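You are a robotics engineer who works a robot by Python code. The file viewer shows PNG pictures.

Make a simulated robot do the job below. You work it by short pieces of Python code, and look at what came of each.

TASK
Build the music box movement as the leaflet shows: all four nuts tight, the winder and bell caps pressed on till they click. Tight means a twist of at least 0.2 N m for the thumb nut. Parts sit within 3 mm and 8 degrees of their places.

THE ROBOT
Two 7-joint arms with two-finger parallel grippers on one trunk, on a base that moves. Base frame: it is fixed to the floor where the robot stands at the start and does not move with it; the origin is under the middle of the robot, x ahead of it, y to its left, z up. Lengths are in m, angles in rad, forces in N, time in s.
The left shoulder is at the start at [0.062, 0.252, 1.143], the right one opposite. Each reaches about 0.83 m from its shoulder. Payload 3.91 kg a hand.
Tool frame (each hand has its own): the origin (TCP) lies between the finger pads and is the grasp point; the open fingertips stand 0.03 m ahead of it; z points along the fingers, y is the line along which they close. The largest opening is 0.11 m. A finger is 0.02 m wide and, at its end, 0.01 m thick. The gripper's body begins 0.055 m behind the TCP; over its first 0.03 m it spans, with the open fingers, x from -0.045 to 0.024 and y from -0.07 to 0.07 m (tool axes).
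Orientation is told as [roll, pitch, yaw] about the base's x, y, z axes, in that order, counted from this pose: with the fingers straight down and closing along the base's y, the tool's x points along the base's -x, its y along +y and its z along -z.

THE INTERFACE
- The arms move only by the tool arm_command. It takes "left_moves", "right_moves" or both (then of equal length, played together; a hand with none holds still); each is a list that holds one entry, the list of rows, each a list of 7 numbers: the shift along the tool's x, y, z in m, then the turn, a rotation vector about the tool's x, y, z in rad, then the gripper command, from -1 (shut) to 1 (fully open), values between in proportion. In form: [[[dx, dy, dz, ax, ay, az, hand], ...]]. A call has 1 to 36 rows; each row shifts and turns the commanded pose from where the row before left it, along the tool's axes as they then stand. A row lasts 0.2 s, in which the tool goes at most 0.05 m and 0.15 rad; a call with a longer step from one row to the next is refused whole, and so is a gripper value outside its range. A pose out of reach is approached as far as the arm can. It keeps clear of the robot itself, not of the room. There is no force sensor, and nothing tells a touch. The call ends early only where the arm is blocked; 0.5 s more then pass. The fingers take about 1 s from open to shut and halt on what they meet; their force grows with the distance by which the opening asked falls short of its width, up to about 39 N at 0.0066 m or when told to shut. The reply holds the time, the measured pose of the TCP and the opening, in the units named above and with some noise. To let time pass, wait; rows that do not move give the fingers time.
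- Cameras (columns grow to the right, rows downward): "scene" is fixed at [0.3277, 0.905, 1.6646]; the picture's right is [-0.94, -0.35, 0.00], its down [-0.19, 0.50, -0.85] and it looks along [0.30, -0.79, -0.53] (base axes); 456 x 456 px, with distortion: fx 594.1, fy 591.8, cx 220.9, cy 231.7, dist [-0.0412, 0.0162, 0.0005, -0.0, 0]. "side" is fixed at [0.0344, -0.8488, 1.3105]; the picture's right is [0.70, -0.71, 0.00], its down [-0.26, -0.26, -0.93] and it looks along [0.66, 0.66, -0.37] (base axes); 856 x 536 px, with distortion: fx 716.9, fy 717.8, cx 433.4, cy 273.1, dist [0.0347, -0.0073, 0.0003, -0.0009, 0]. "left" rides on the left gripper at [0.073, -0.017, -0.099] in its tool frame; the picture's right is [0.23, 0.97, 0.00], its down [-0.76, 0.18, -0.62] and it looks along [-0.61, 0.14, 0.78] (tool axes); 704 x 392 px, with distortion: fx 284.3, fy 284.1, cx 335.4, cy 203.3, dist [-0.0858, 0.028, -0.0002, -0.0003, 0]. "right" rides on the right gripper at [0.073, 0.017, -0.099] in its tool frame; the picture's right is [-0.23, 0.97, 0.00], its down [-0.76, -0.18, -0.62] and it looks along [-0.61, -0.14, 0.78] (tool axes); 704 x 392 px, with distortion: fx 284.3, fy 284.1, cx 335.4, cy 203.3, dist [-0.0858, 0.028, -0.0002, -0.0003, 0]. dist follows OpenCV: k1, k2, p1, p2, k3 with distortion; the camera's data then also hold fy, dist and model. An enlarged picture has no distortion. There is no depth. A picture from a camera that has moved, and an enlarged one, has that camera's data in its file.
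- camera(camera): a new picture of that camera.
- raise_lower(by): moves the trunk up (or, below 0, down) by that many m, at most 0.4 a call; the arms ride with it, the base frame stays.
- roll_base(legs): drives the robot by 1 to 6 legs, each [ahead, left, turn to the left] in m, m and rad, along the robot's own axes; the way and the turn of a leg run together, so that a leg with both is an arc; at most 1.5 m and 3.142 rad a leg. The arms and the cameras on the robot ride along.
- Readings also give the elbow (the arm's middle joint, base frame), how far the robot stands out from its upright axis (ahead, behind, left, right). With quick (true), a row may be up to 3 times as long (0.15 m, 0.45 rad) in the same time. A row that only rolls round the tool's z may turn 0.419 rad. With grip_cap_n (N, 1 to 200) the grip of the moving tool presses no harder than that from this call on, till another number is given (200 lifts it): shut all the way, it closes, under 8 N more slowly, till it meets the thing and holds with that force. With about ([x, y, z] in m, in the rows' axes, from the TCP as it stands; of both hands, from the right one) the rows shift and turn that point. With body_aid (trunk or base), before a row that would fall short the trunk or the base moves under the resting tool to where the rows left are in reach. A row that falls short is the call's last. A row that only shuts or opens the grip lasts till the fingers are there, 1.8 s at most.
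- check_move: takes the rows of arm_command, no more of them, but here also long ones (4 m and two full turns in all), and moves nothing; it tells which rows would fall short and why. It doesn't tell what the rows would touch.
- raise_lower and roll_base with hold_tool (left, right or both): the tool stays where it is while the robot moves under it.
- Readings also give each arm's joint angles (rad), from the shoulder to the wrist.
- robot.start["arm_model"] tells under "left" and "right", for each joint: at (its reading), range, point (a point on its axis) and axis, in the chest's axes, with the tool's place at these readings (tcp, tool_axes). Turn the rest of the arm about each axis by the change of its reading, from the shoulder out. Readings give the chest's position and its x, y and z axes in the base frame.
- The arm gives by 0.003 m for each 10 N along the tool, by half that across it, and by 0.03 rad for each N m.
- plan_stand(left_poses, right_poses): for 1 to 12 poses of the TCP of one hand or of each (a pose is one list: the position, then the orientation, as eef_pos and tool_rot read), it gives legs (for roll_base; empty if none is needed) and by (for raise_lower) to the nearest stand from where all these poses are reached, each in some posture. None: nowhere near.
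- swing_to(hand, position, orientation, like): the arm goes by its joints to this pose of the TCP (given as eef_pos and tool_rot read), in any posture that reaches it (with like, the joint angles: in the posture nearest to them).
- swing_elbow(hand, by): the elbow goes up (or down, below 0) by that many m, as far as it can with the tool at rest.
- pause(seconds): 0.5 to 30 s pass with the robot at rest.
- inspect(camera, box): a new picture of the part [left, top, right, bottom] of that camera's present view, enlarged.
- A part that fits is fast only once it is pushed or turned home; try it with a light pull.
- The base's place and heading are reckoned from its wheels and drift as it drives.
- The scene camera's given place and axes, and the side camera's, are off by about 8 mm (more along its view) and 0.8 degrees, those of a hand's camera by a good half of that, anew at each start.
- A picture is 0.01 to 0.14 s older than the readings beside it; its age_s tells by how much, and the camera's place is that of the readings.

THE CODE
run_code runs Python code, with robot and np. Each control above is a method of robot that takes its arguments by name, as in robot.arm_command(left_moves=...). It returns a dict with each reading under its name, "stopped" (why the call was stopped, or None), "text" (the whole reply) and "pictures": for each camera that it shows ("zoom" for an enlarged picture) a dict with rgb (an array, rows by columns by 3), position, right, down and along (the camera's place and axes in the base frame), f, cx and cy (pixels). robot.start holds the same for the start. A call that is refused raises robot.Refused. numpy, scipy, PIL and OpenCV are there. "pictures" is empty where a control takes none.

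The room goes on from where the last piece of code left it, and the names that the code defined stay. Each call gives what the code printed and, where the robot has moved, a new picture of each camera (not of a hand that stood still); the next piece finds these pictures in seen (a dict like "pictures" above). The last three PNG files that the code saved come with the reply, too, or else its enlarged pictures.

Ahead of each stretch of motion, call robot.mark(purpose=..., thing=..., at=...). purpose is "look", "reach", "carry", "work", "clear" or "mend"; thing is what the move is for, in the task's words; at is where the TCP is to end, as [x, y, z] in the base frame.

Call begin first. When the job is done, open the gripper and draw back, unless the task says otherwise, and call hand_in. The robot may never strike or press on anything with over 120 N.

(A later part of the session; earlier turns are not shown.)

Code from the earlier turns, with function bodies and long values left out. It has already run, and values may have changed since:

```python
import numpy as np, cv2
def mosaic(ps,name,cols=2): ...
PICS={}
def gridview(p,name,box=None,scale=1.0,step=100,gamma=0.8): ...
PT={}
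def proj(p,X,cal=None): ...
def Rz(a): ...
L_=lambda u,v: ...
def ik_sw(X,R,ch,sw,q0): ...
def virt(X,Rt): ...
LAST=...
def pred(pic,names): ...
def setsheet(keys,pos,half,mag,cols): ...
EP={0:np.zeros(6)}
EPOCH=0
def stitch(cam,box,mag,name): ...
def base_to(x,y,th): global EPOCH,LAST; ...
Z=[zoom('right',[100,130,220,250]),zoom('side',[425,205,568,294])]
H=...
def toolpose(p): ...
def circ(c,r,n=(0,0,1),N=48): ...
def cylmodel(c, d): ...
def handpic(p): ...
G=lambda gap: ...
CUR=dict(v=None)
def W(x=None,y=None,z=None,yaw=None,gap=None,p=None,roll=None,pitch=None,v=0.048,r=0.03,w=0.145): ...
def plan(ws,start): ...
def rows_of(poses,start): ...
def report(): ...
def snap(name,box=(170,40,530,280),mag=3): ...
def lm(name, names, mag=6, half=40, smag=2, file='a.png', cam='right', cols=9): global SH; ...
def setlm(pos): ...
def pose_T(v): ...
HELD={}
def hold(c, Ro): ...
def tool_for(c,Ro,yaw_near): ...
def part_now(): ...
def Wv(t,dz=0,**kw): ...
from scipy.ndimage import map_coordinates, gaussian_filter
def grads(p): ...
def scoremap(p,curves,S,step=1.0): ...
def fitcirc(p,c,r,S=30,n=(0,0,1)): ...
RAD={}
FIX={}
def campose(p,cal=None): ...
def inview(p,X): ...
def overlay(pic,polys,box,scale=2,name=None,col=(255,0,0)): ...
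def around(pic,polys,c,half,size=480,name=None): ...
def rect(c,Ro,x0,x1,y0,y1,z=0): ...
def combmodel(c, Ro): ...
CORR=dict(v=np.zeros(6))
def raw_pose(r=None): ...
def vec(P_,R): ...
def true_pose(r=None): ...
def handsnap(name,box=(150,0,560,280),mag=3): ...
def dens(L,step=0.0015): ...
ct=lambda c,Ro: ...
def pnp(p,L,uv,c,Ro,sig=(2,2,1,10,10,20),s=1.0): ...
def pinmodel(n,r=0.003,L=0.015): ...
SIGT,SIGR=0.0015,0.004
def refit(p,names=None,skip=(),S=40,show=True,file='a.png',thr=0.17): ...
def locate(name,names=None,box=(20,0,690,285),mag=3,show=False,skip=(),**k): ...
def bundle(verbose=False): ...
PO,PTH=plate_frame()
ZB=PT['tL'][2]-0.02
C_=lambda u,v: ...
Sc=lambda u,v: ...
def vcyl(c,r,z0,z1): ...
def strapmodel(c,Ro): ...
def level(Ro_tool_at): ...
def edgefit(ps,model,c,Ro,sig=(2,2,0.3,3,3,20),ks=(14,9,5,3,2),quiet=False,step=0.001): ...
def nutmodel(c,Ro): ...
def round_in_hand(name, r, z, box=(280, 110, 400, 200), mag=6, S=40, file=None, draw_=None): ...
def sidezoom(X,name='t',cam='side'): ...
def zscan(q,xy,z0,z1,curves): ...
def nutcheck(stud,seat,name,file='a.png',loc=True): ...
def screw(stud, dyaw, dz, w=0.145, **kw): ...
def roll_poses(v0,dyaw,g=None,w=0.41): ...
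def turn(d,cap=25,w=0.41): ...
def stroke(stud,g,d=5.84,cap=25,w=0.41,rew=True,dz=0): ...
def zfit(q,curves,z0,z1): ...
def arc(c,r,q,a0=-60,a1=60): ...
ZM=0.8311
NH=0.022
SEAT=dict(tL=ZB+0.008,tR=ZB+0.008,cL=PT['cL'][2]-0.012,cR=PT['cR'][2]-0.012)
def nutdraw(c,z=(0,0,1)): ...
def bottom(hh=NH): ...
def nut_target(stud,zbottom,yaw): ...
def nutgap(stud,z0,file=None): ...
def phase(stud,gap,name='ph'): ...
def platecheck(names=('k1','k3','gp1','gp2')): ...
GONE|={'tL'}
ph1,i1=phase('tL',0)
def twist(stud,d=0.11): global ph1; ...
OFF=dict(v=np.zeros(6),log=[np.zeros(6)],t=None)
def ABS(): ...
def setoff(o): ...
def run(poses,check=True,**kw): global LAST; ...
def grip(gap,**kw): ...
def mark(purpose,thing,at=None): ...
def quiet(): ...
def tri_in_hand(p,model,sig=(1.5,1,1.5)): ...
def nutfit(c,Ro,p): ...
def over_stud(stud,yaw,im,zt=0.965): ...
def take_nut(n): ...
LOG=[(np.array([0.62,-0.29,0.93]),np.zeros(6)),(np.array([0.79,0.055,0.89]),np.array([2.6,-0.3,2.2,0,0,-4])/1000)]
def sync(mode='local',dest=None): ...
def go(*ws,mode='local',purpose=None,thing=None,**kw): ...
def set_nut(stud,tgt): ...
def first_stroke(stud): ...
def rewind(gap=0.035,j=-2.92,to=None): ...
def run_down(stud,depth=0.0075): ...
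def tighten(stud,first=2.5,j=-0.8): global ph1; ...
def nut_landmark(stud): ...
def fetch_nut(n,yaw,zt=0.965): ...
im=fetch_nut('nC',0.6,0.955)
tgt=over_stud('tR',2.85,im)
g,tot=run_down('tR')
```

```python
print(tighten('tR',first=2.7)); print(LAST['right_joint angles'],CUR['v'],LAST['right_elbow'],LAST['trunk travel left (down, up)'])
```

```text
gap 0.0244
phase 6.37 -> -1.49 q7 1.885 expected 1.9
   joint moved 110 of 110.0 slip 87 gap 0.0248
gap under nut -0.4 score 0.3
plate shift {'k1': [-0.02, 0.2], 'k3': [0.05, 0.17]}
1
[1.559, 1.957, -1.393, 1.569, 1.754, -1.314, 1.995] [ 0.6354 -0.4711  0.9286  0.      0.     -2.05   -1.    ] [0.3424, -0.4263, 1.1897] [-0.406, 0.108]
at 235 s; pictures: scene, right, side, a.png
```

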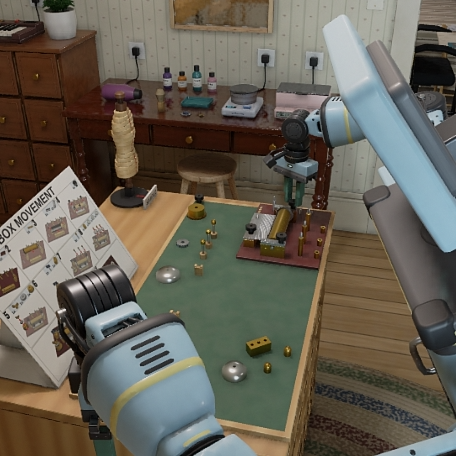

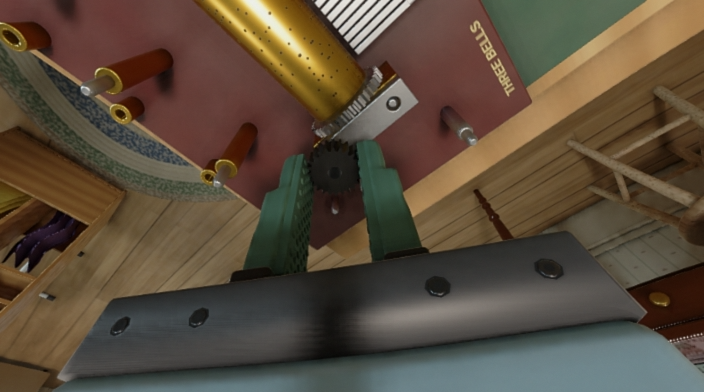

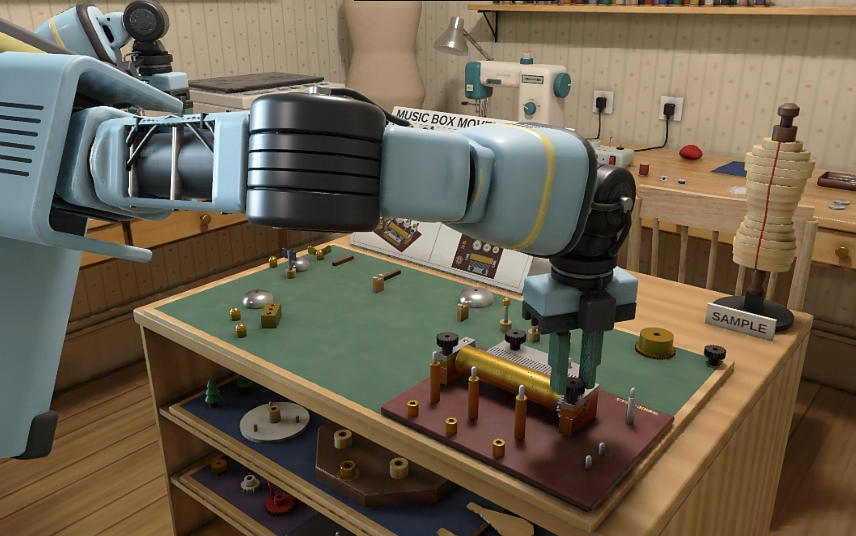

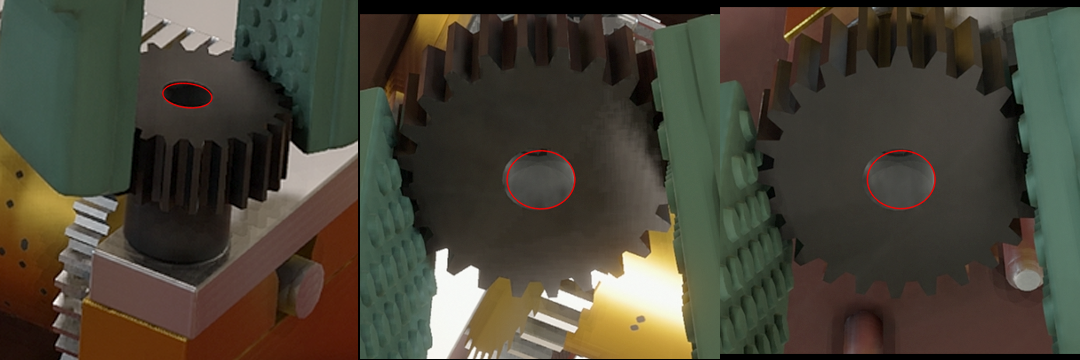

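```python
quiet(); mark('work','thumb nut')
for i in range(3):
    if twist('tR')>0.097: break
nut_landmark('tR')
mark('clear','thumb nut',[0.635,-0.471,0.965]); grip(0.042)
go(W(z=0.97,r=0.025),W(x=0.76,y=-0.47,z=0.97,yaw=-0.9),mode='mean',purpose='reach',thing='thumb nut')
def base_to(x,y,th,**kw):
    global LAST,EPOCH
    x0,y0,t0=LAST['robot x, y, heading']; d=th-t0
    D=Rz(-t0-d/2)@[x-x0,y-y0,0]*(1 if abs(d)<1e-4 else (d/2)/np.sin(d/2))
    r=robot.roll_base(legs=[[float(D[0]),float(D[1]),float(d)]],**kw); LAST=r
    EP[EPOCH+1]=EP[EPOCH].copy(); EPOCH+=1; print(r['text']); return r
r=base_to(0.215,-0.144,LAST['robot x, y, heading'][2],hold_tool='right')
print(raw_pose(),CUR['v'])
```

```text
joint moved 110 of 110.0 slip 118 gap 0.0246
gap 0.0425
time_s: 245.3
left_eef_pos: [0.6886, 0.197, 1.0663]
left_tool_rot: [0.001, 0.001, 0.35]
left_finger_gap: 0.1098
left_joint angles: [2.063, 0.485, -1.279, 1.428, 1.559, -1.88, 0.946]
left_elbow: [0.4305, 0.3398, 1.1618]
right_eef_pos: [0.7603, -0.4741, 0.9694]
right_tool_rot: [0.007, 0.012, -0.905]
right_finger_gap: 0.0425
right_joint angles: [1.485, 1.508, -0.951, 1.904, 1.576, -1.648, 1.637]
right_elbow: [0.5094, -0.6607, 1.1342]
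trunk travel left (down, up): [-0.406, 0.108]
robot x, y, heading: [0.2065, -0.1483, 0.349]
stands out: [0.617, 0.288, 0.458, 0.647]
chest position: [0.2529, -0.1326, 1.1521]
chest axes: [[0.844, 0.3055, -0.4409], [-0.3403, 0.9403, 0.0002], [0.4146, 0.1499, 0.8976]]
[ 0.7607 -0.4761  0.9704  0.0075  0.0113 -0.9044] [ 0.76   -0.47    0.97    0.0046  0.0002 -0.9    -0.2364]
at 245 s; pictures: scene, right, left, side
```

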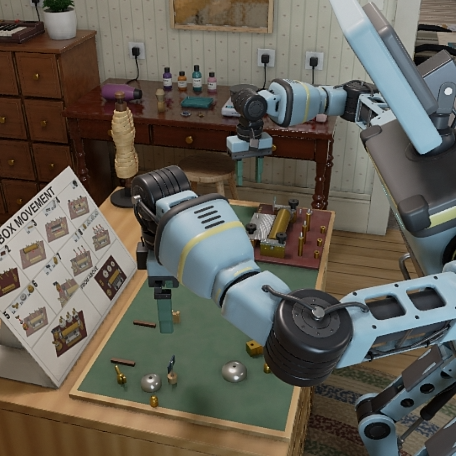

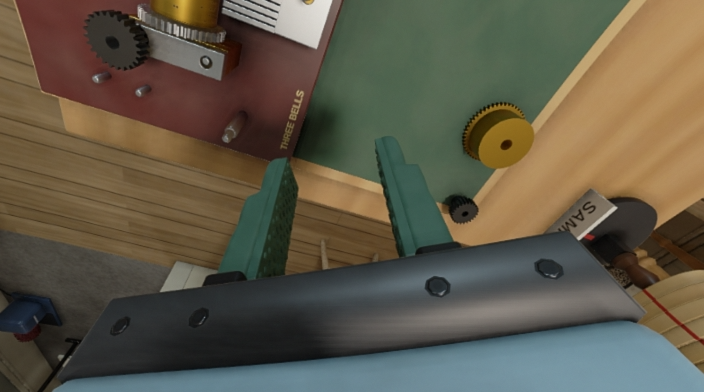

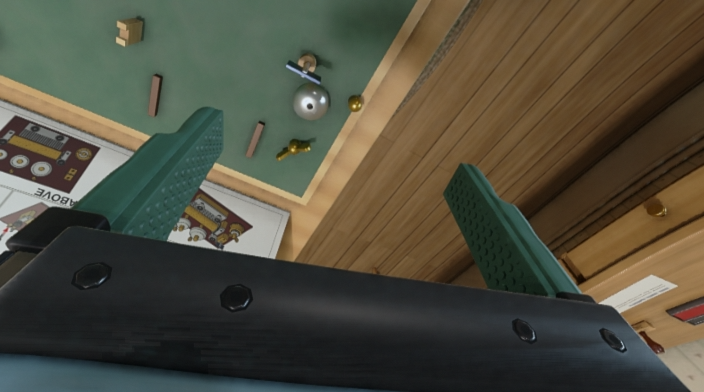

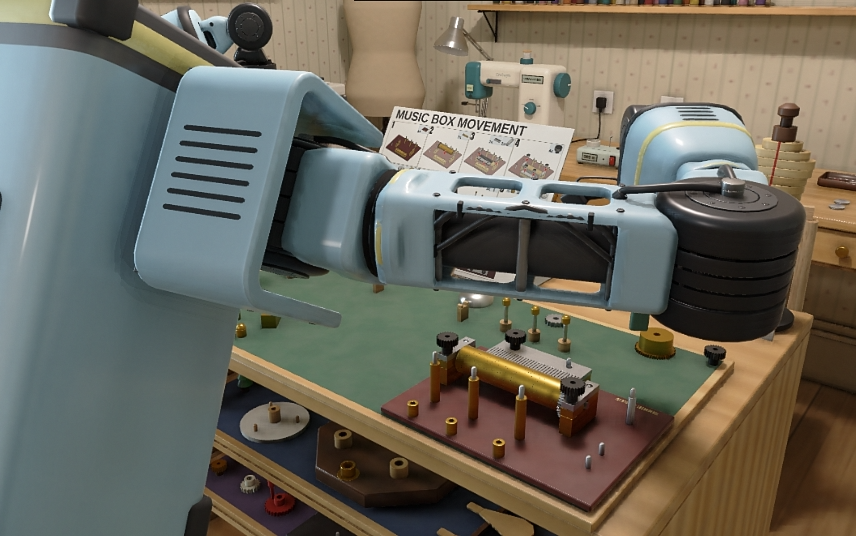

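```python
def relocate(name,**k):
    global SIGT,SIGR
    SIGT,SIGR=0.004,0.005
    try: p=locate(name,S=80,show=True,**k)
    finally: SIGT,SIGR=0.0015,0.004
    s=p['stop']; EP[EPOCH][:2]+=FIX[s][:2]; FIX[s][:2]=0; CORR['v']=vec(*toolpose(p))-raw_pose()
    CUR['v'][:6]=true_pose(); OFF['v']=np.zeros(6); LOG[:]=[(true_pose()[:3],np.zeros(6))]; print('epoch',EP[EPOCH]*1000,CUR['v']); return p
p=relocate('e2')
```

```text
fix [ 0.4  4.7  0.2  0.5 -0.5  5.9] sd tip [0.21 0.18 0.17] uR(0.36 0.7) gp1(0.23 0.4) gp2(0.24 0.3) arb(0.24 0.5) nD(0.41 0.1) bar(0.35 0.4) ntR(0.19 1.6)
at [ 0.7616 -0.4712  0.9706  0.0082  0.0113 -0.8986] vs commanded [ 1.6 -1.2  0.6  3.6 11.1  1.4]
epoch [ 1.4191  3.7571 -0.0373 -0.0425  0.0058  0.4136] [ 0.7616 -0.4712  0.9706  0.0082  0.0113 -0.8986 -0.2364]
at 245 s; pictures: a.png
```

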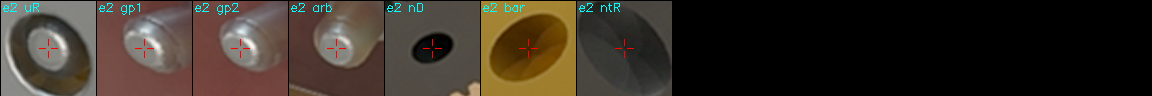

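```python
quiet()
X=PT['nD']; nz=X[2]-0.008+0.03
go(W(p=X,z=0.94,yaw=1.0,roll=0,pitch=0,gap=0.042,r=0.03),W(z=nz+0.022,v=0.03),mode=None,purpose='reach',thing='thumb nut')
locate('nDa'); go(W(p=X,z=nz,yaw=1.0,roll=0,pitch=0,v=0.015),purpose='reach',thing='thumb nut')
p=locate('nDb'); assert np.linalg.norm(true_pose()[:3]-[*X[:2],nz])<0.004
im=take_nut('nD')
tgt=over_stud('cR',3.5,im)
```

```text
fix [ 0. -0.  0.  0.  0.  0.] sd tip [1.6  1.6  1.53] 
at [ 0.9236 -0.5091  0.897  -0.0016  0.0053  0.9993] vs commanded [-1.6 -0.2 -0.  -1.6  5.3 -0.7]
fix [ 0.5 -0.4  0.1 -0.3 -0.5 -0.3] sd tip [0.58 0.57 1.29] nD(0.30 0.0)
at [ 0.9265 -0.5089  0.8737 -0.0047  0.0075  0.9971] vs commanded [ 1.3 -0.1 -1.4 -4.7  7.5 -2.9]
gap 0.0245
held at [ 0.5  1.2 20.6]
in hand [ 0.12 -0.41 20.64] score 0.19
fix [ 1.3 -1.7  0.5 -3.3  0.1  5.1] sd tip [0.13 0.23 0.18] uL(0.33 0.5) arb(0.19 0.2) ntL(0.40 0.3) ncL(0.27 0.8)
at [ 0.7168 -0.4128  0.9329 -0.0014 -0.0036  3.5007] vs commanded [ 0.1 -0.3  0.1 -1.4 -3.6  0.7]
edgefit d [ 0.64 -0.18  0.86  0.   -0.   -0.  ] n 120 med 0.27
in hand [ 0.65 -0.02 19.77]
off [ 0.53 -0.46  8.96] q [1.424, 1.475, -1.019, 2.121, 1.506, -1.56, -2.517]
at 255 s; pictures: scene, right, side, a.png
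```

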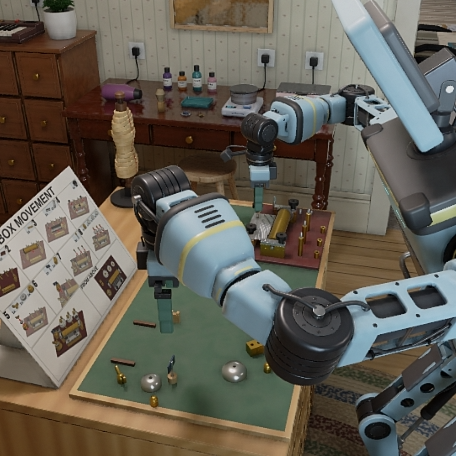

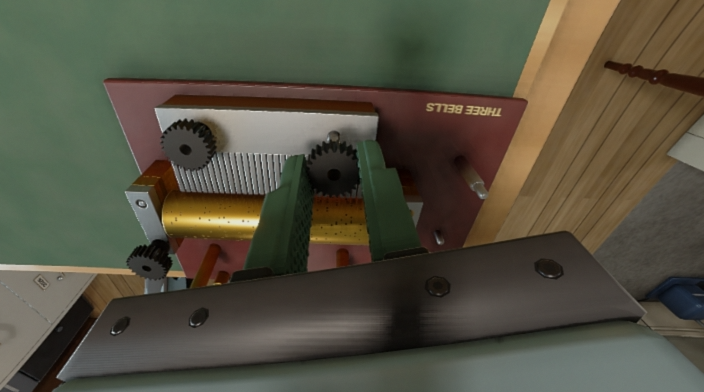

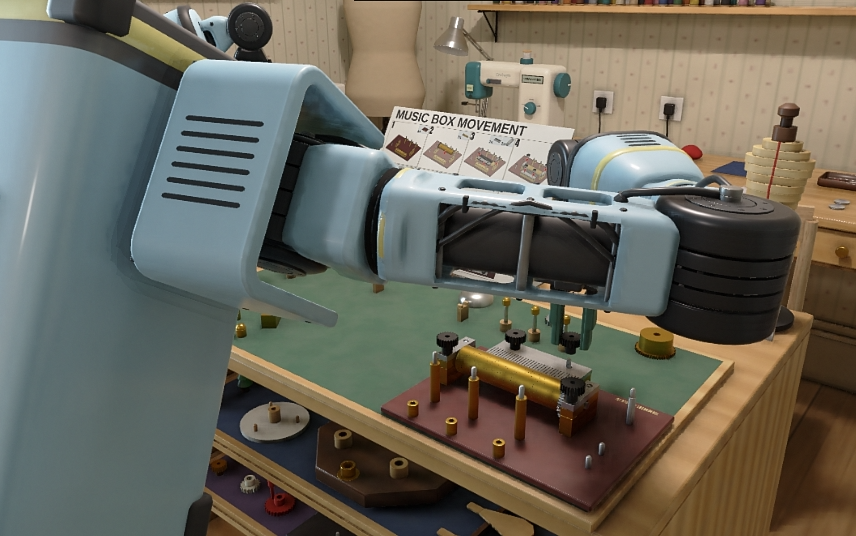

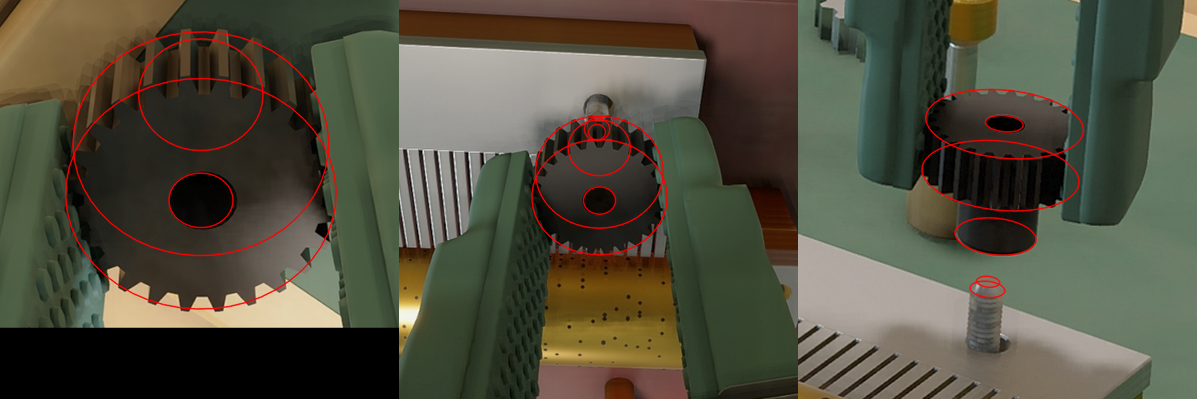

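```python
quiet(); g=set_nut('cR',tgt)
assert 0.003<g<0.0052
g,tot=run_down('cR')
```

```text
fix [ 0.4 -1.5  0.4 -3.5  1.2  3.6] sd tip [0.13 0.21 0.17] uL(0.33 0.7) arb(0.17 0.2) ncL(0.27 0.6)
at [ 0.7173 -0.4119  0.9262  0.007  -0.0038  3.4988] vs commanded [ 1.1  0.5  0.3  7.  -3.8 -1.2]
off [1.1  0.14 2.29]
fix [ 1.2 -1.1 -0.3 -0.6  0.2  5.3] sd tip [0.65 0.5  0.93] uL(0.32 0.5) arb- ncL(0.28 0.4)
at [ 0.7159 -0.4124  0.9157 -0.0014 -0.0022  3.5002] vs commanded [-0.2  0.   0.8 -1.4 -2.2  0.2]
off [-0.35  0.05 -8.22]
gap under nut 3.6 score 0.31
gap under nut 2.8 score 0.27
fix [ 1.  -1.4 -0.7 -0.4  3.1 -2.6] sd tip [0.27 0.2  0.53] uL(0.31 0.5) k1(0.24 0.3) ntL(0.35 0.2) ncL(0.21 0.3)
at [ 0.7153 -0.411   0.9142 -0.0037  0.0003  3.9087] vs commanded [-1.4  1.2 -0.5 -3.7  0.3 -3.3]
axis off [-1.38  1.16 -0.45]
gap under nut 2.1 score 0.27
gap under nut 1.4 score 0.28
gap under nut 0.2 score 0.27
turns 3.6530834087882735
at 287 s; pictures: scene, right, side, a.png
```

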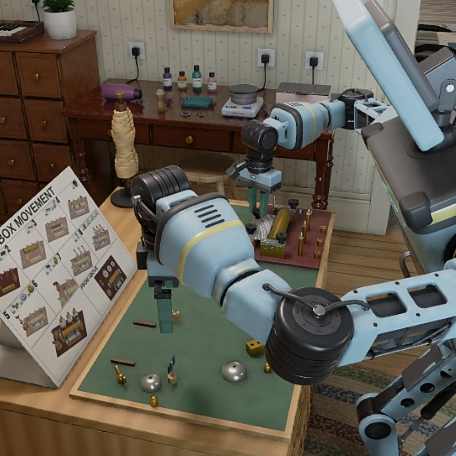

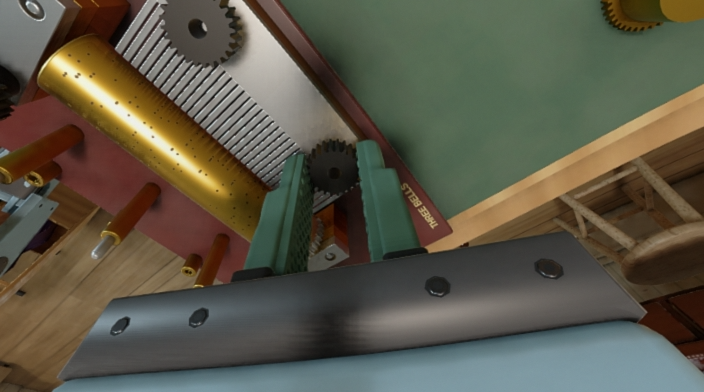

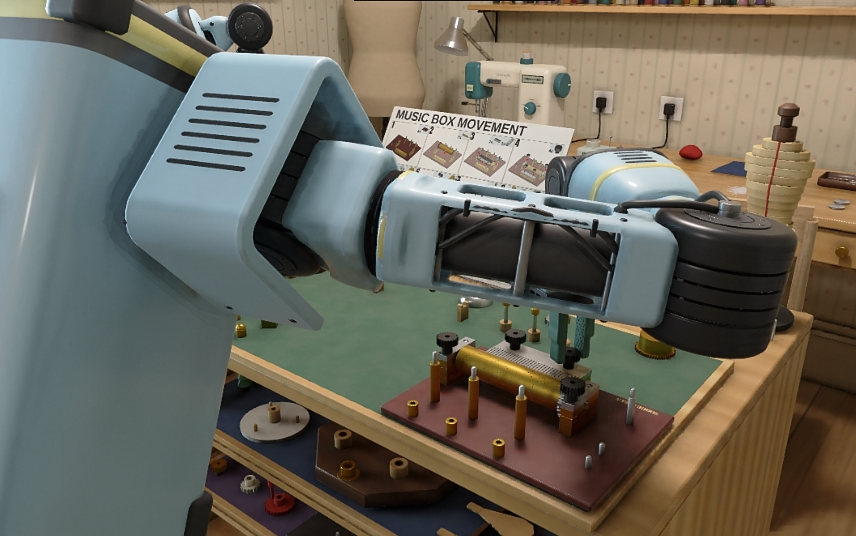

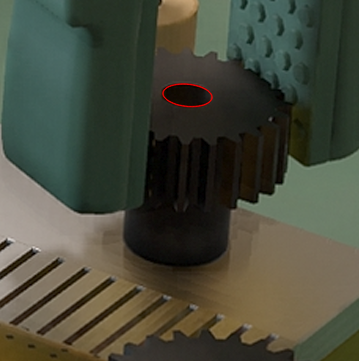

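```python
def tighten(stud,first=2.5,j=-0.8):
    global ph1
    rewind(j=j); mark('work','thumb nut'); grip(0.0,grip_cap_n=200); p0,i0=phase(stud,0)
    turn(first,200,w=0.3); ph1,i1=phase(stud,0); print('phase',p0,'->',ph1,'q7',LAST['right_joint angles'][6],'expected',round(j+first,3))
    for i in range(8):
        s=twist(stud)
        if s>0.097: break
    g,im=nutgap(stud,0); platecheck(('k1','k3')); return im
im=tighten('cR',first=3.2,j=-1.4); nut_landmark('cR'); print(LAST['right_joint angles'],CUR['v'])
def barreldraw(c,z=(0,0,1)): z=np.array(z,float); return [circ(c,.00485,z),circ(c,.022,z),circ(c-z*.020,.026,z),circ(c-z*.026,.026,z)]
def ratdraw(c,z=(0,0,1)): z=np.array(z,float); return [circ(c,.00485,z),circ(c,.016,z),circ(c-z*.008,.016,z)]
mosaic([im,around('sd0',barreldraw(PT['bar']),PT['bar']-[0,0,.01],0.036,420),around('sd0',ratdraw(PT['rat']),PT['rat'],0.024,420)],'a.png',3)
around('r9',ratdraw(PT['rat']),PT['rat'],0.024,420,'b.png'); print(PT['bar'],PT['rat'])
```

```text
gap 0.0244
phase -3.25 -> -0.09 q7 1.787 expected 1.8
   joint moved 108 of 110.0 slip 68 gap 0.0249
   joint moved 117 of 110.0 slip 132 gap 0.0245
gap under nut 2.4 score 0.05
plate shift {'k1': [-0.04, 0.14], 'k3': [-0.06, 0.12]}
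[1.18, 1.449, -0.812, 2.117, 1.456, -1.55, 2.012] [ 0.7167 -0.4121  0.9147  0.      0.     -1.035  -1.    ]
[ 0.9031 -0.4337  0.857 ] [ 0.8789 -0.2796  0.839 ]
at 295 s; pictures: scene, right, side, a.png, b.png
```

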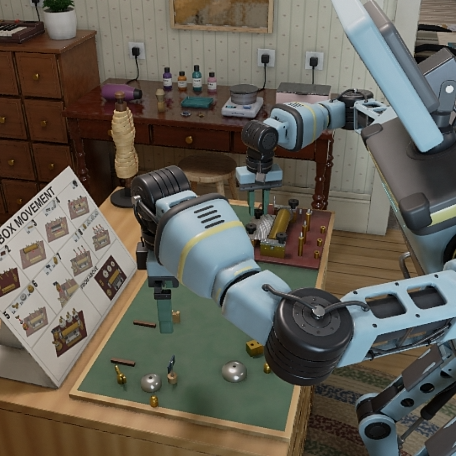

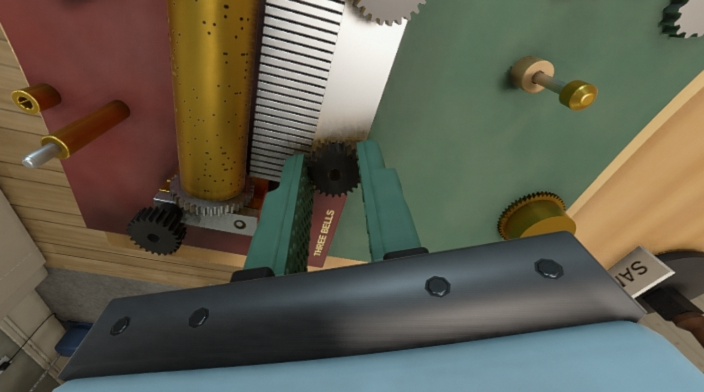

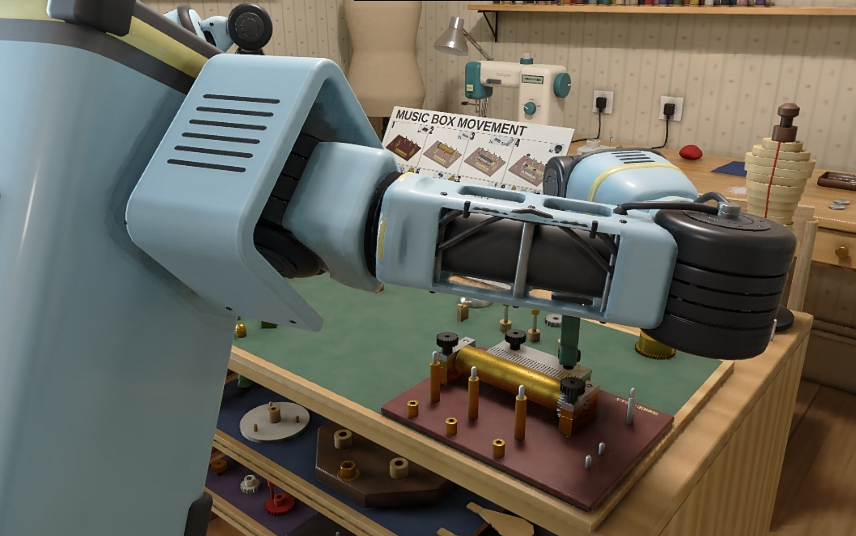

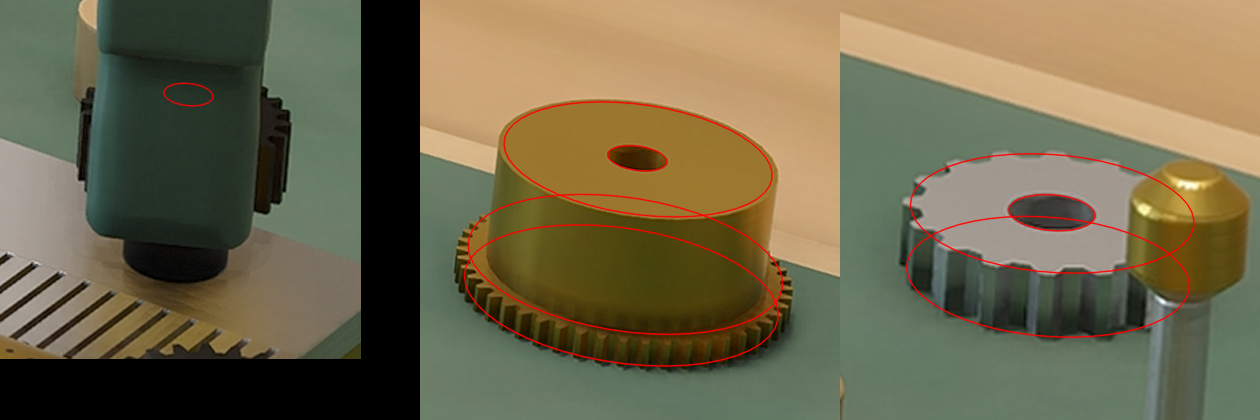

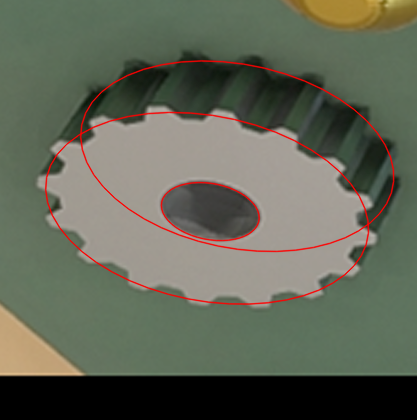

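```python
def barreldraw(c,z=(0,0,1)): z=np.array(z,float); return [circ(c,.00485,z),circ(c,.023,z),circ(c-z*.026,.028,z)]
def fetch(n,X,yaw,tipz,gap,thing,zt=0.96,hov=0.022,tol=0.004):
    z=tipz+0.03
    go(W(z=zt,r=0.025),W(p=X,z=max(zt-0.005,z+hov+0.02),yaw=yaw,roll=0,pitch=0,gap=gap,r=0.04),W(z=z+hov,v=0.03),mode='mean',purpose='reach',thing=thing)
    locate(n+'a'); go(W(p=X,z=z,yaw=yaw,roll=0,pitch=0,v=0.015),purpose='reach',thing=thing)
    p=locate(n+'b'); assert np.linalg.norm(true_pose()[:3]-[*X[:2],z])<tol; return p
def take(n,X,radii,drawf,cap=200,box=(260,100,420,210),mag=4.4):
    grip(0.0,grip_cap_n=cap); hold(X,Rz(true_pose()[5])); GONE.add(n)
    im=round_in_hand('t',radii,HELD['p'][2],box=box,mag=mag,draw_=lambda c:drawf(c,(0,0,-1))); HELD['R']=np.diag([-1.,1,-1]); return im
def over(pin,hh,yaw,im,drawf,fitf,thing,zt=0.965,hov=0.008,half=0.04):
    T_=lambda: tool_for(PT[pin]+[0,0,hh],Rz(yaw),yaw); tgt=T_()
    go(W(z=max(zt,tgt[2]+0.025),r=0.03),Wv(tgt,max(0.03,zt-tgt[2]),r=0.02),Wv(tgt,hov,v=0.02),mode='mean',purpose='carry',thing=thing)
    p=locate(pin+'a',skip=(pin,)); q=tri_in_hand(p,fitf); print('off',((bottom(hh)-PT[pin])*1000).round(2),'q',LAST['right_joint angles']); c,Ro=part_now()
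    M=drawf(c,Ro[:,2])+pinmodel(pin); mosaic([im,around(p,M,c,half,400),around(q,M,c-[0,0,hh*0.7],half,400)],'a.png',3); return T_()
quiet(); mark('clear','thumb nut',[0.717,-0.412,0.955]); grip(0.042)
Y=PTH-np.pi/2
fetch('bar',PT['bar'],Y,PT['bar'][2]-0.014,0.062,'barrel',zt=0.95,hov=0.025)
im=take('bar',PT['bar'],[4.85,23],barreldraw)
tgt=over('arb',0.026,Y,im,barreldraw,lambda c,Ro,p:[circ(c,.00485,Ro[:,2]),circ(c,.023,Ro[:,2])],'barrel')
```

```text
gap 0.0425
fix [ 1.3 -1.   0.4 -1.1 -1.1  0.7] sd tip [0.19 0.76 1.38] bar(0.22 0.1)
at [ 0.9037 -0.4327  0.8982 -0.0031 -0.0022 -1.4967] vs commanded [  0.5   1.    0.1  -3.1  -2.2 -10.4]
fix [ 2.2 -0.6  0.2 -0.6 -1.3  0.8] sd tip [0.17 0.82 1.29] bar(0.23 0.1)
at [ 0.9029 -0.435   0.8741  0.0048  0.0035 -1.4883] vs commanded [-0.2 -1.3  1.1  4.8  3.5 -2. ]
gap 0.0448
held at [ 1.3  0.2 17.1]
in hand [ 1.1  -0.34 17.11] score 0.19
fix [ 0.7 -1.6  0.7  0.4  1.4  3.5] sd tip [0.16 0.14 0.29] uR(0.37 0.7) p3(0.19 0.4) gp1(0.24 0.2) gp2(0.25 0.3) k3- ntR(0.18 1.0)
at [ 0.6995 -0.5113  0.9414 -0.004   0.0029 -1.492 ] vs commanded [ 0.3  0.6  2.  -4.   2.9 -5.7]
edgefit d [ 0.17  0.62  0.98  0.    0.   -0.  ] n 432 med 0.27
in hand [ 1.72 -0.13 16.13]
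off [ 0.31  1.32 10.97] q [1.182, 1.798, -0.906, 2.086, 1.642, -1.347, 2.185]
at 302 s; pictures: scene, right, side, a.png
```

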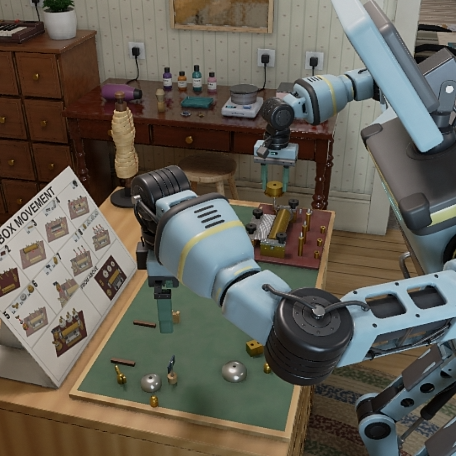

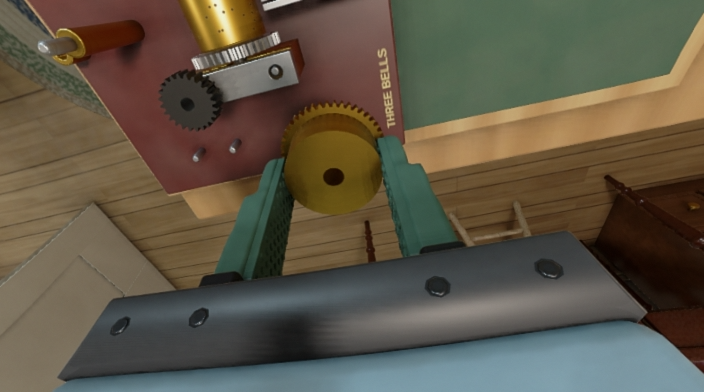

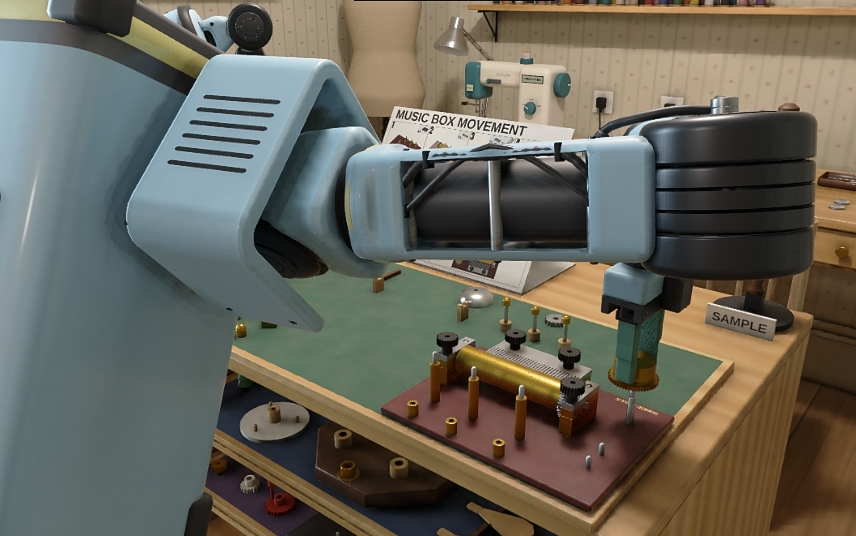

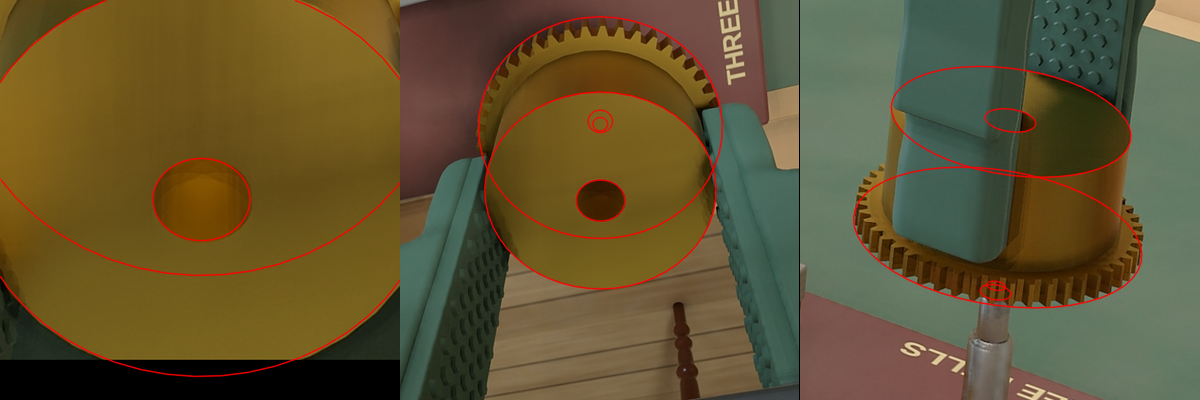

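```python
def step_down(pin,tgt,hh,dz,thing,name,v=0.004,via=None,skip=()):
    ws=([Wv(tgt,via,v=0.003,r=0.0005)] if via is not None else [])+[Wv(tgt,dz,v=v)]
    go(*ws,purpose='carry',thing=thing); p=locate(name,skip=(pin,)+tuple(skip)); e=bottom(hh)-PT[pin]; print(name,'off',(e*1000).round(2),'aim',dz*1000); return e,p
quiet()
e,p=step_down('arb',tgt,0.026,-0.008,'barrel','ba1',v=0.008)
assert np.linalg.norm(e[:2])<0.002 and e[2]<-0.006
e,p=step_down('arb',tgt,0.026,-0.016,'barrel','ba2',v=0.003,via=-0.010)
assert e[2]<-0.0143
ZP=ZB-0.034; dz=ZP-PT['arb'][2]
e,p=step_down('arb',tgt,0.026,dz-0.0003,'barrel','ba3',v=0.01)
bt=np.r_[PT['arb'][:2],ZP+0.026]
mosaic([around(p,barreldraw(bt),bt,0.04,420),around(sidezoom(bt),barreldraw(bt),bt-[0,0,0.01],0.04,420)],'a.png')
```

```text
fix [ 0.2 -1.6  0.  -1.   1.3  5.2] sd tip [0.2  0.16 0.39] uR(0.36 0.5) gp1(0.23 0.3) gp2(0.24 0.4) k3- ntR(0.18 0.3)
at [ 0.6988 -0.5118  0.9218 -0.0028  0.0008 -1.4929] vs commanded [-0.2  0.7 -0.7 -2.8  0.8 -6.5]
ba1 off [-0.36  0.72 -8.65] aim -8.0
fix [ 0.4 -2.   0.1 -2.2 -1.6  6.5] sd tip [0.25 0.22 0.73] uR(0.34 0.2) gp1(0.21 0.1) gp2(0.23 0.4) ntR-
at [ 0.6986 -0.5131  0.9137 -0.0024  0.0004 -1.4832] vs commanded [-0.4 -0.6 -0.7 -2.4  0.4  3.1]
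ba2 off [ -0.52  -0.57 -16.69] aim -16.0
fix [ 0.7 -2.   0.9 -0.7  2.1  5.9] sd tip [0.16 0.16 0.23] uR(0.32 0.4) gp1(0.20 0.4) gp2(0.23 0.5) ntR(0.18 0.3)
at [ 0.6987 -0.5132  0.8844 -0.0036  0.0011 -1.4827] vs commanded [-0.3 -0.7  0.5 -3.6  1.1  3.6]
ba3 off [ -0.49  -0.7  -45.99] aim -46.48851704760596
at 305 s; pictures: scene, right, side, a.png
```

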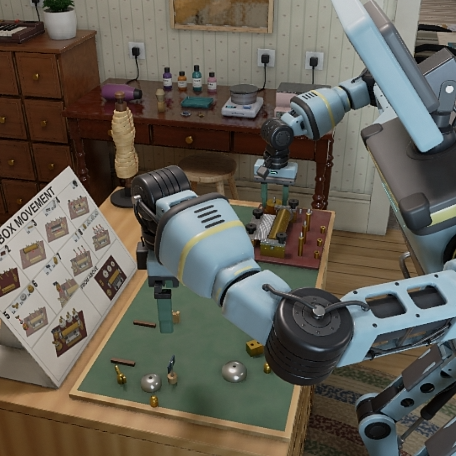

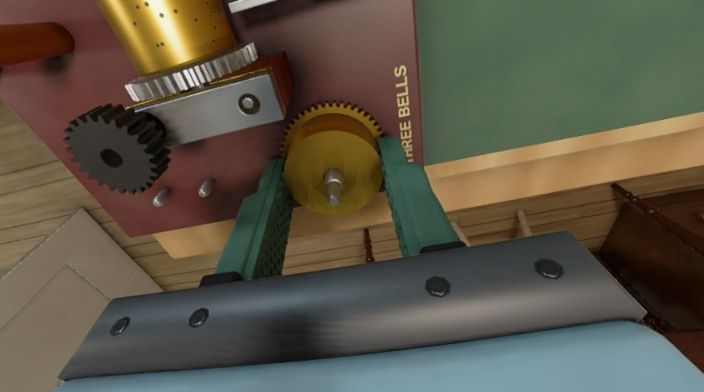

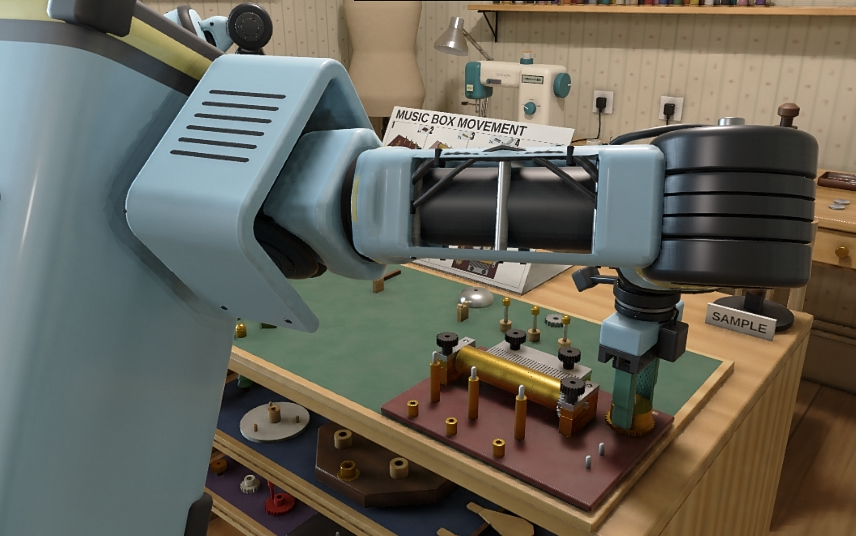

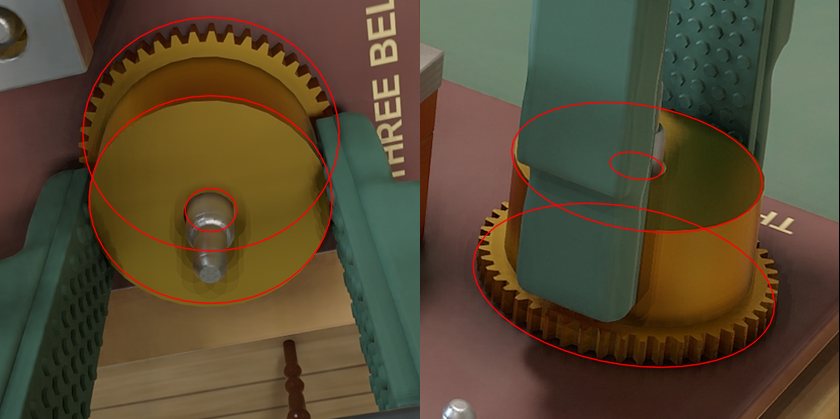

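```python
def ratdraw(c,z=(0,0,1)): z=np.array(z,float); return [circ(c,.00485,z),circ(c,.0167,z),circ(c-z*.008,.0167,z)]
def harm(g,uvf,rs,ks=range(12,24)):
    a=np.radians(np.arange(0,360,1.)); s=sum(map_coordinates(g,uvf(r,a).T[::-1],order=1) for r in rs); F={k:np.sum((s-s.mean())*np.exp(1j*k*a)) for k in ks}; k=max(F,key=lambda k:abs(F[k])); return k,np.degrees(np.angle(F[k]))/k
P9=PICS['r9']; k,pr=harm(P9['rgb'].mean(2),lambda r,a:proj(P9,PT['rat']+r*np.c_[np.cos(a),np.sin(a),0*a]),(.0156,.016,.0163)); print('ratchet teeth',k,'tooth at',pr)
Lf=cv2.warpPerspective(Z[1]['rgb'],H,(1200,950),flags=cv2.INTER_CUBIC)[...,2].astype(float)
kl,pl=harm(Lf,lambda r,a:np.c_[160+r*np.sin(a),663.5+r*np.cos(a)],(58,60,62)); print('leaflet',kl,'tooth at (from +a)',pl)
per=2*np.pi/k; dturn=(np.radians(pl)+PTH-np.radians(pr)+per/2)%per-per/2; print(dturn)
quiet(); mark('clear','barrel',[0.699,-0.512,0.95]); grip(0.056)
fetch('rat',PT['rat'],Y-dturn,ZM+0.0018,0.048,'ratchet wheel',zt=0.96)
im=take('rat',PT['rat'],[4.85],ratdraw)
tgt=over('arb',0.008,Y,im,ratdraw,lambda c,Ro,p:[circ(c,.00485,Ro[:,2])]+([arc(c,.0165,p,-70,70)] if 0 else []),'ratchet wheel',zt=0.955,half=0.03)
```

```text
ratchet teeth 16 tooth at -11.228650288074798
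leaflet 16 tooth at (from +a) 6.676185153899116
0.004280572527983528
gap 0.0558
fix [-1.6 -3.1  2.5 -1.7  2.   0.8] sd tip [1.53 0.63 1.81] h1(0.18 0.1) h2-
at [ 0.878  -0.2824  0.8869 -0.0061  0.0002 -1.4966] vs commanded [-0.9 -2.8  2.  -6.1  0.2 -6. ]
fix [ 0.4 -1.2  0.6 -1.2 -0.3  0.3] sd tip [0.2  0.87 1.39] rat(0.37 0.1) h1-
at [ 0.8806 -0.2782  0.8619 -0.0017  0.0004 -1.4975] vs commanded [ 1.7  1.4 -1.  -1.7  0.4 -7. ]
gap 0.0304
held at [-1.3 -1.7 22.9]
in hand [-2.07 -0.08 22.88] score 0.33
fix [ 0.8 -2.1  0.4 -2.6 -0.8  4.6] sd tip [0.24 0.22 0.75] uR(0.37 0.1) gp1(0.23 0.2) gp2(0.25 0.3) k3- ntR-
at [ 0.6975 -0.5094  0.9258  0.0029 -0.0016 -1.4865] vs commanded [-1.2 -0.7 -1.4  2.9 -1.6 -0.2]
edgefit d [-0.03 -0.02 -0.14 -0.   -0.   -0.  ] n 66 med 0.26
in hand [-2.09 -0.11 23.02]
off [-1.1  -0.79  6.43] q [1.23, 1.775, -1.0, 2.089, 1.597, -1.318, 2.194]
at 313 s; pictures: scene, right, side, a.png
```

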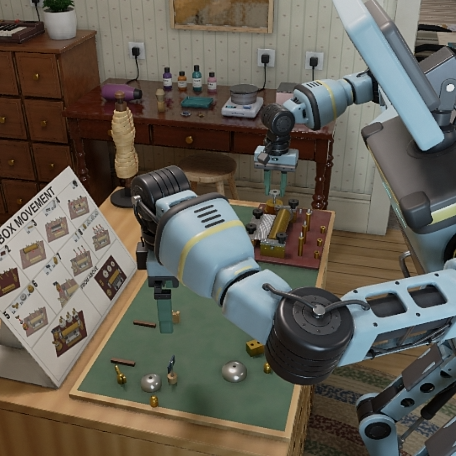

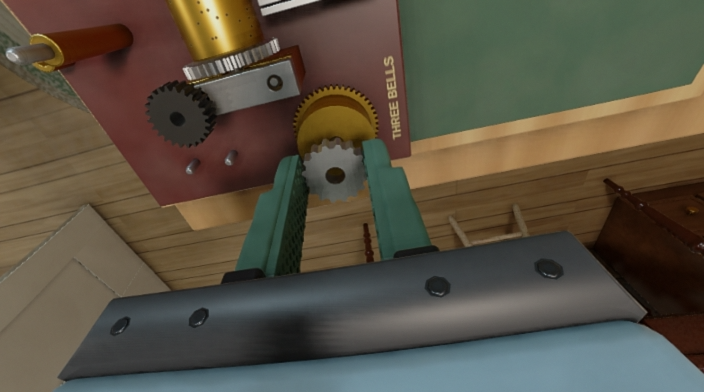

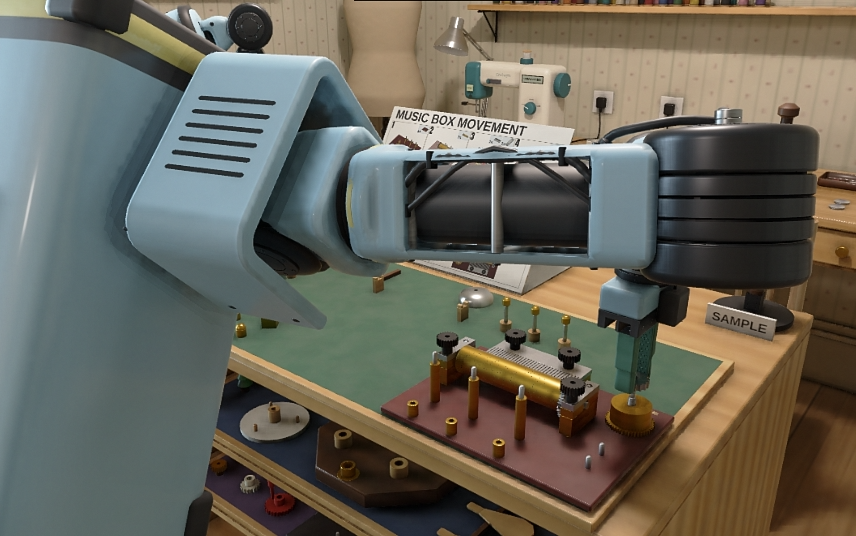

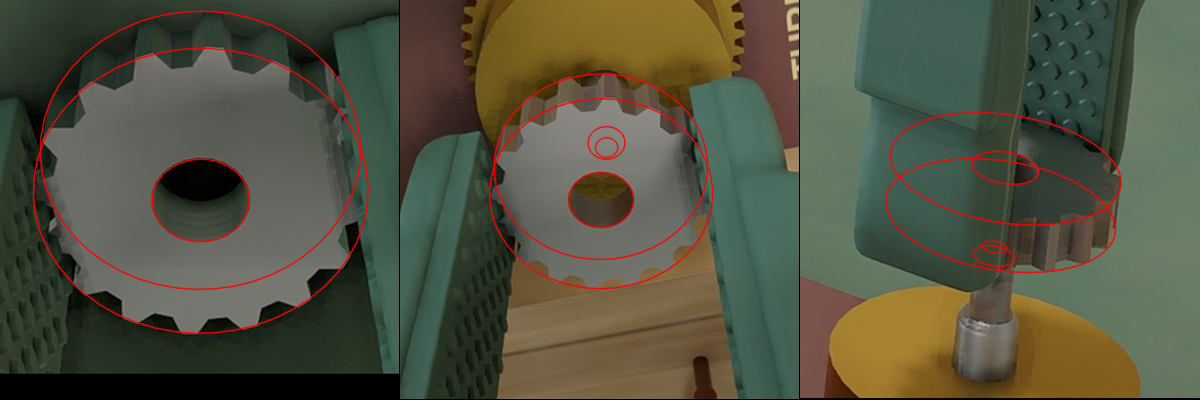

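```python
quiet()
e,p=step_down('arb',tgt,0.008,-0.009,'ratchet wheel','ra1',v=0.007)
assert np.linalg.norm(e[:2])<0.002 and e[2]<-0.007
dz=ZP+0.026-PT['arb'][2]
e,p=step_down('arb',tgt,0.008,dz,'ratchet wheel','ra2',v=0.003,via=-0.0105)
rt=np.r_[PT['arb'][:2],ZP+0.034]
mosaic([around(p,ratdraw(rt),rt,0.03,420),around(sidezoom(rt),ratdraw(rt),rt-[0,0,0.005],0.03,420)],'a.png')
# the winder, seen earlier
mosaic([gridview(PICS['r14'],None,[60,540,480,830],1.6,50),gridview(PICS['r13'],None,[200,420,560,680],1.8,50)],'b.png')
```

```text
fix [ 1.6 -1.4  0.2 -0.7  0.9  5.6] sd tip [0.19 0.17 0.34] uR(0.36 0.4) gp1(0.21 0.3) gp2(0.24 0.1) ntR(0.18 0.3)
at [ 0.6992 -0.5087  0.9112  0.0004 -0.0014 -1.4868] vs commanded [ 0.5 -0.   0.8  0.4 -1.4 -0.4]
ra1 off [ 0.52 -0.06 -8.16] aim -9.0
fix [ 0.5 -2.  -0.3 -0.4  3.3  5.8] sd tip [0.18 0.17 0.3 ] uR(0.34 0.5) gp1(0.21 0.3) gp2(0.23 0.1) ntR(0.17 0.5)
at [ 0.6989 -0.5088  0.8988 -0.0016  0.0001 -1.4855] vs commanded [ 0.2 -0.1 -0.4 -1.6  0.1  0.8]
ra2 off [  0.16  -0.11 -20.56] aim -20.188517047605934
at 315 s; pictures: scene, right, side, a.png, b.png
```

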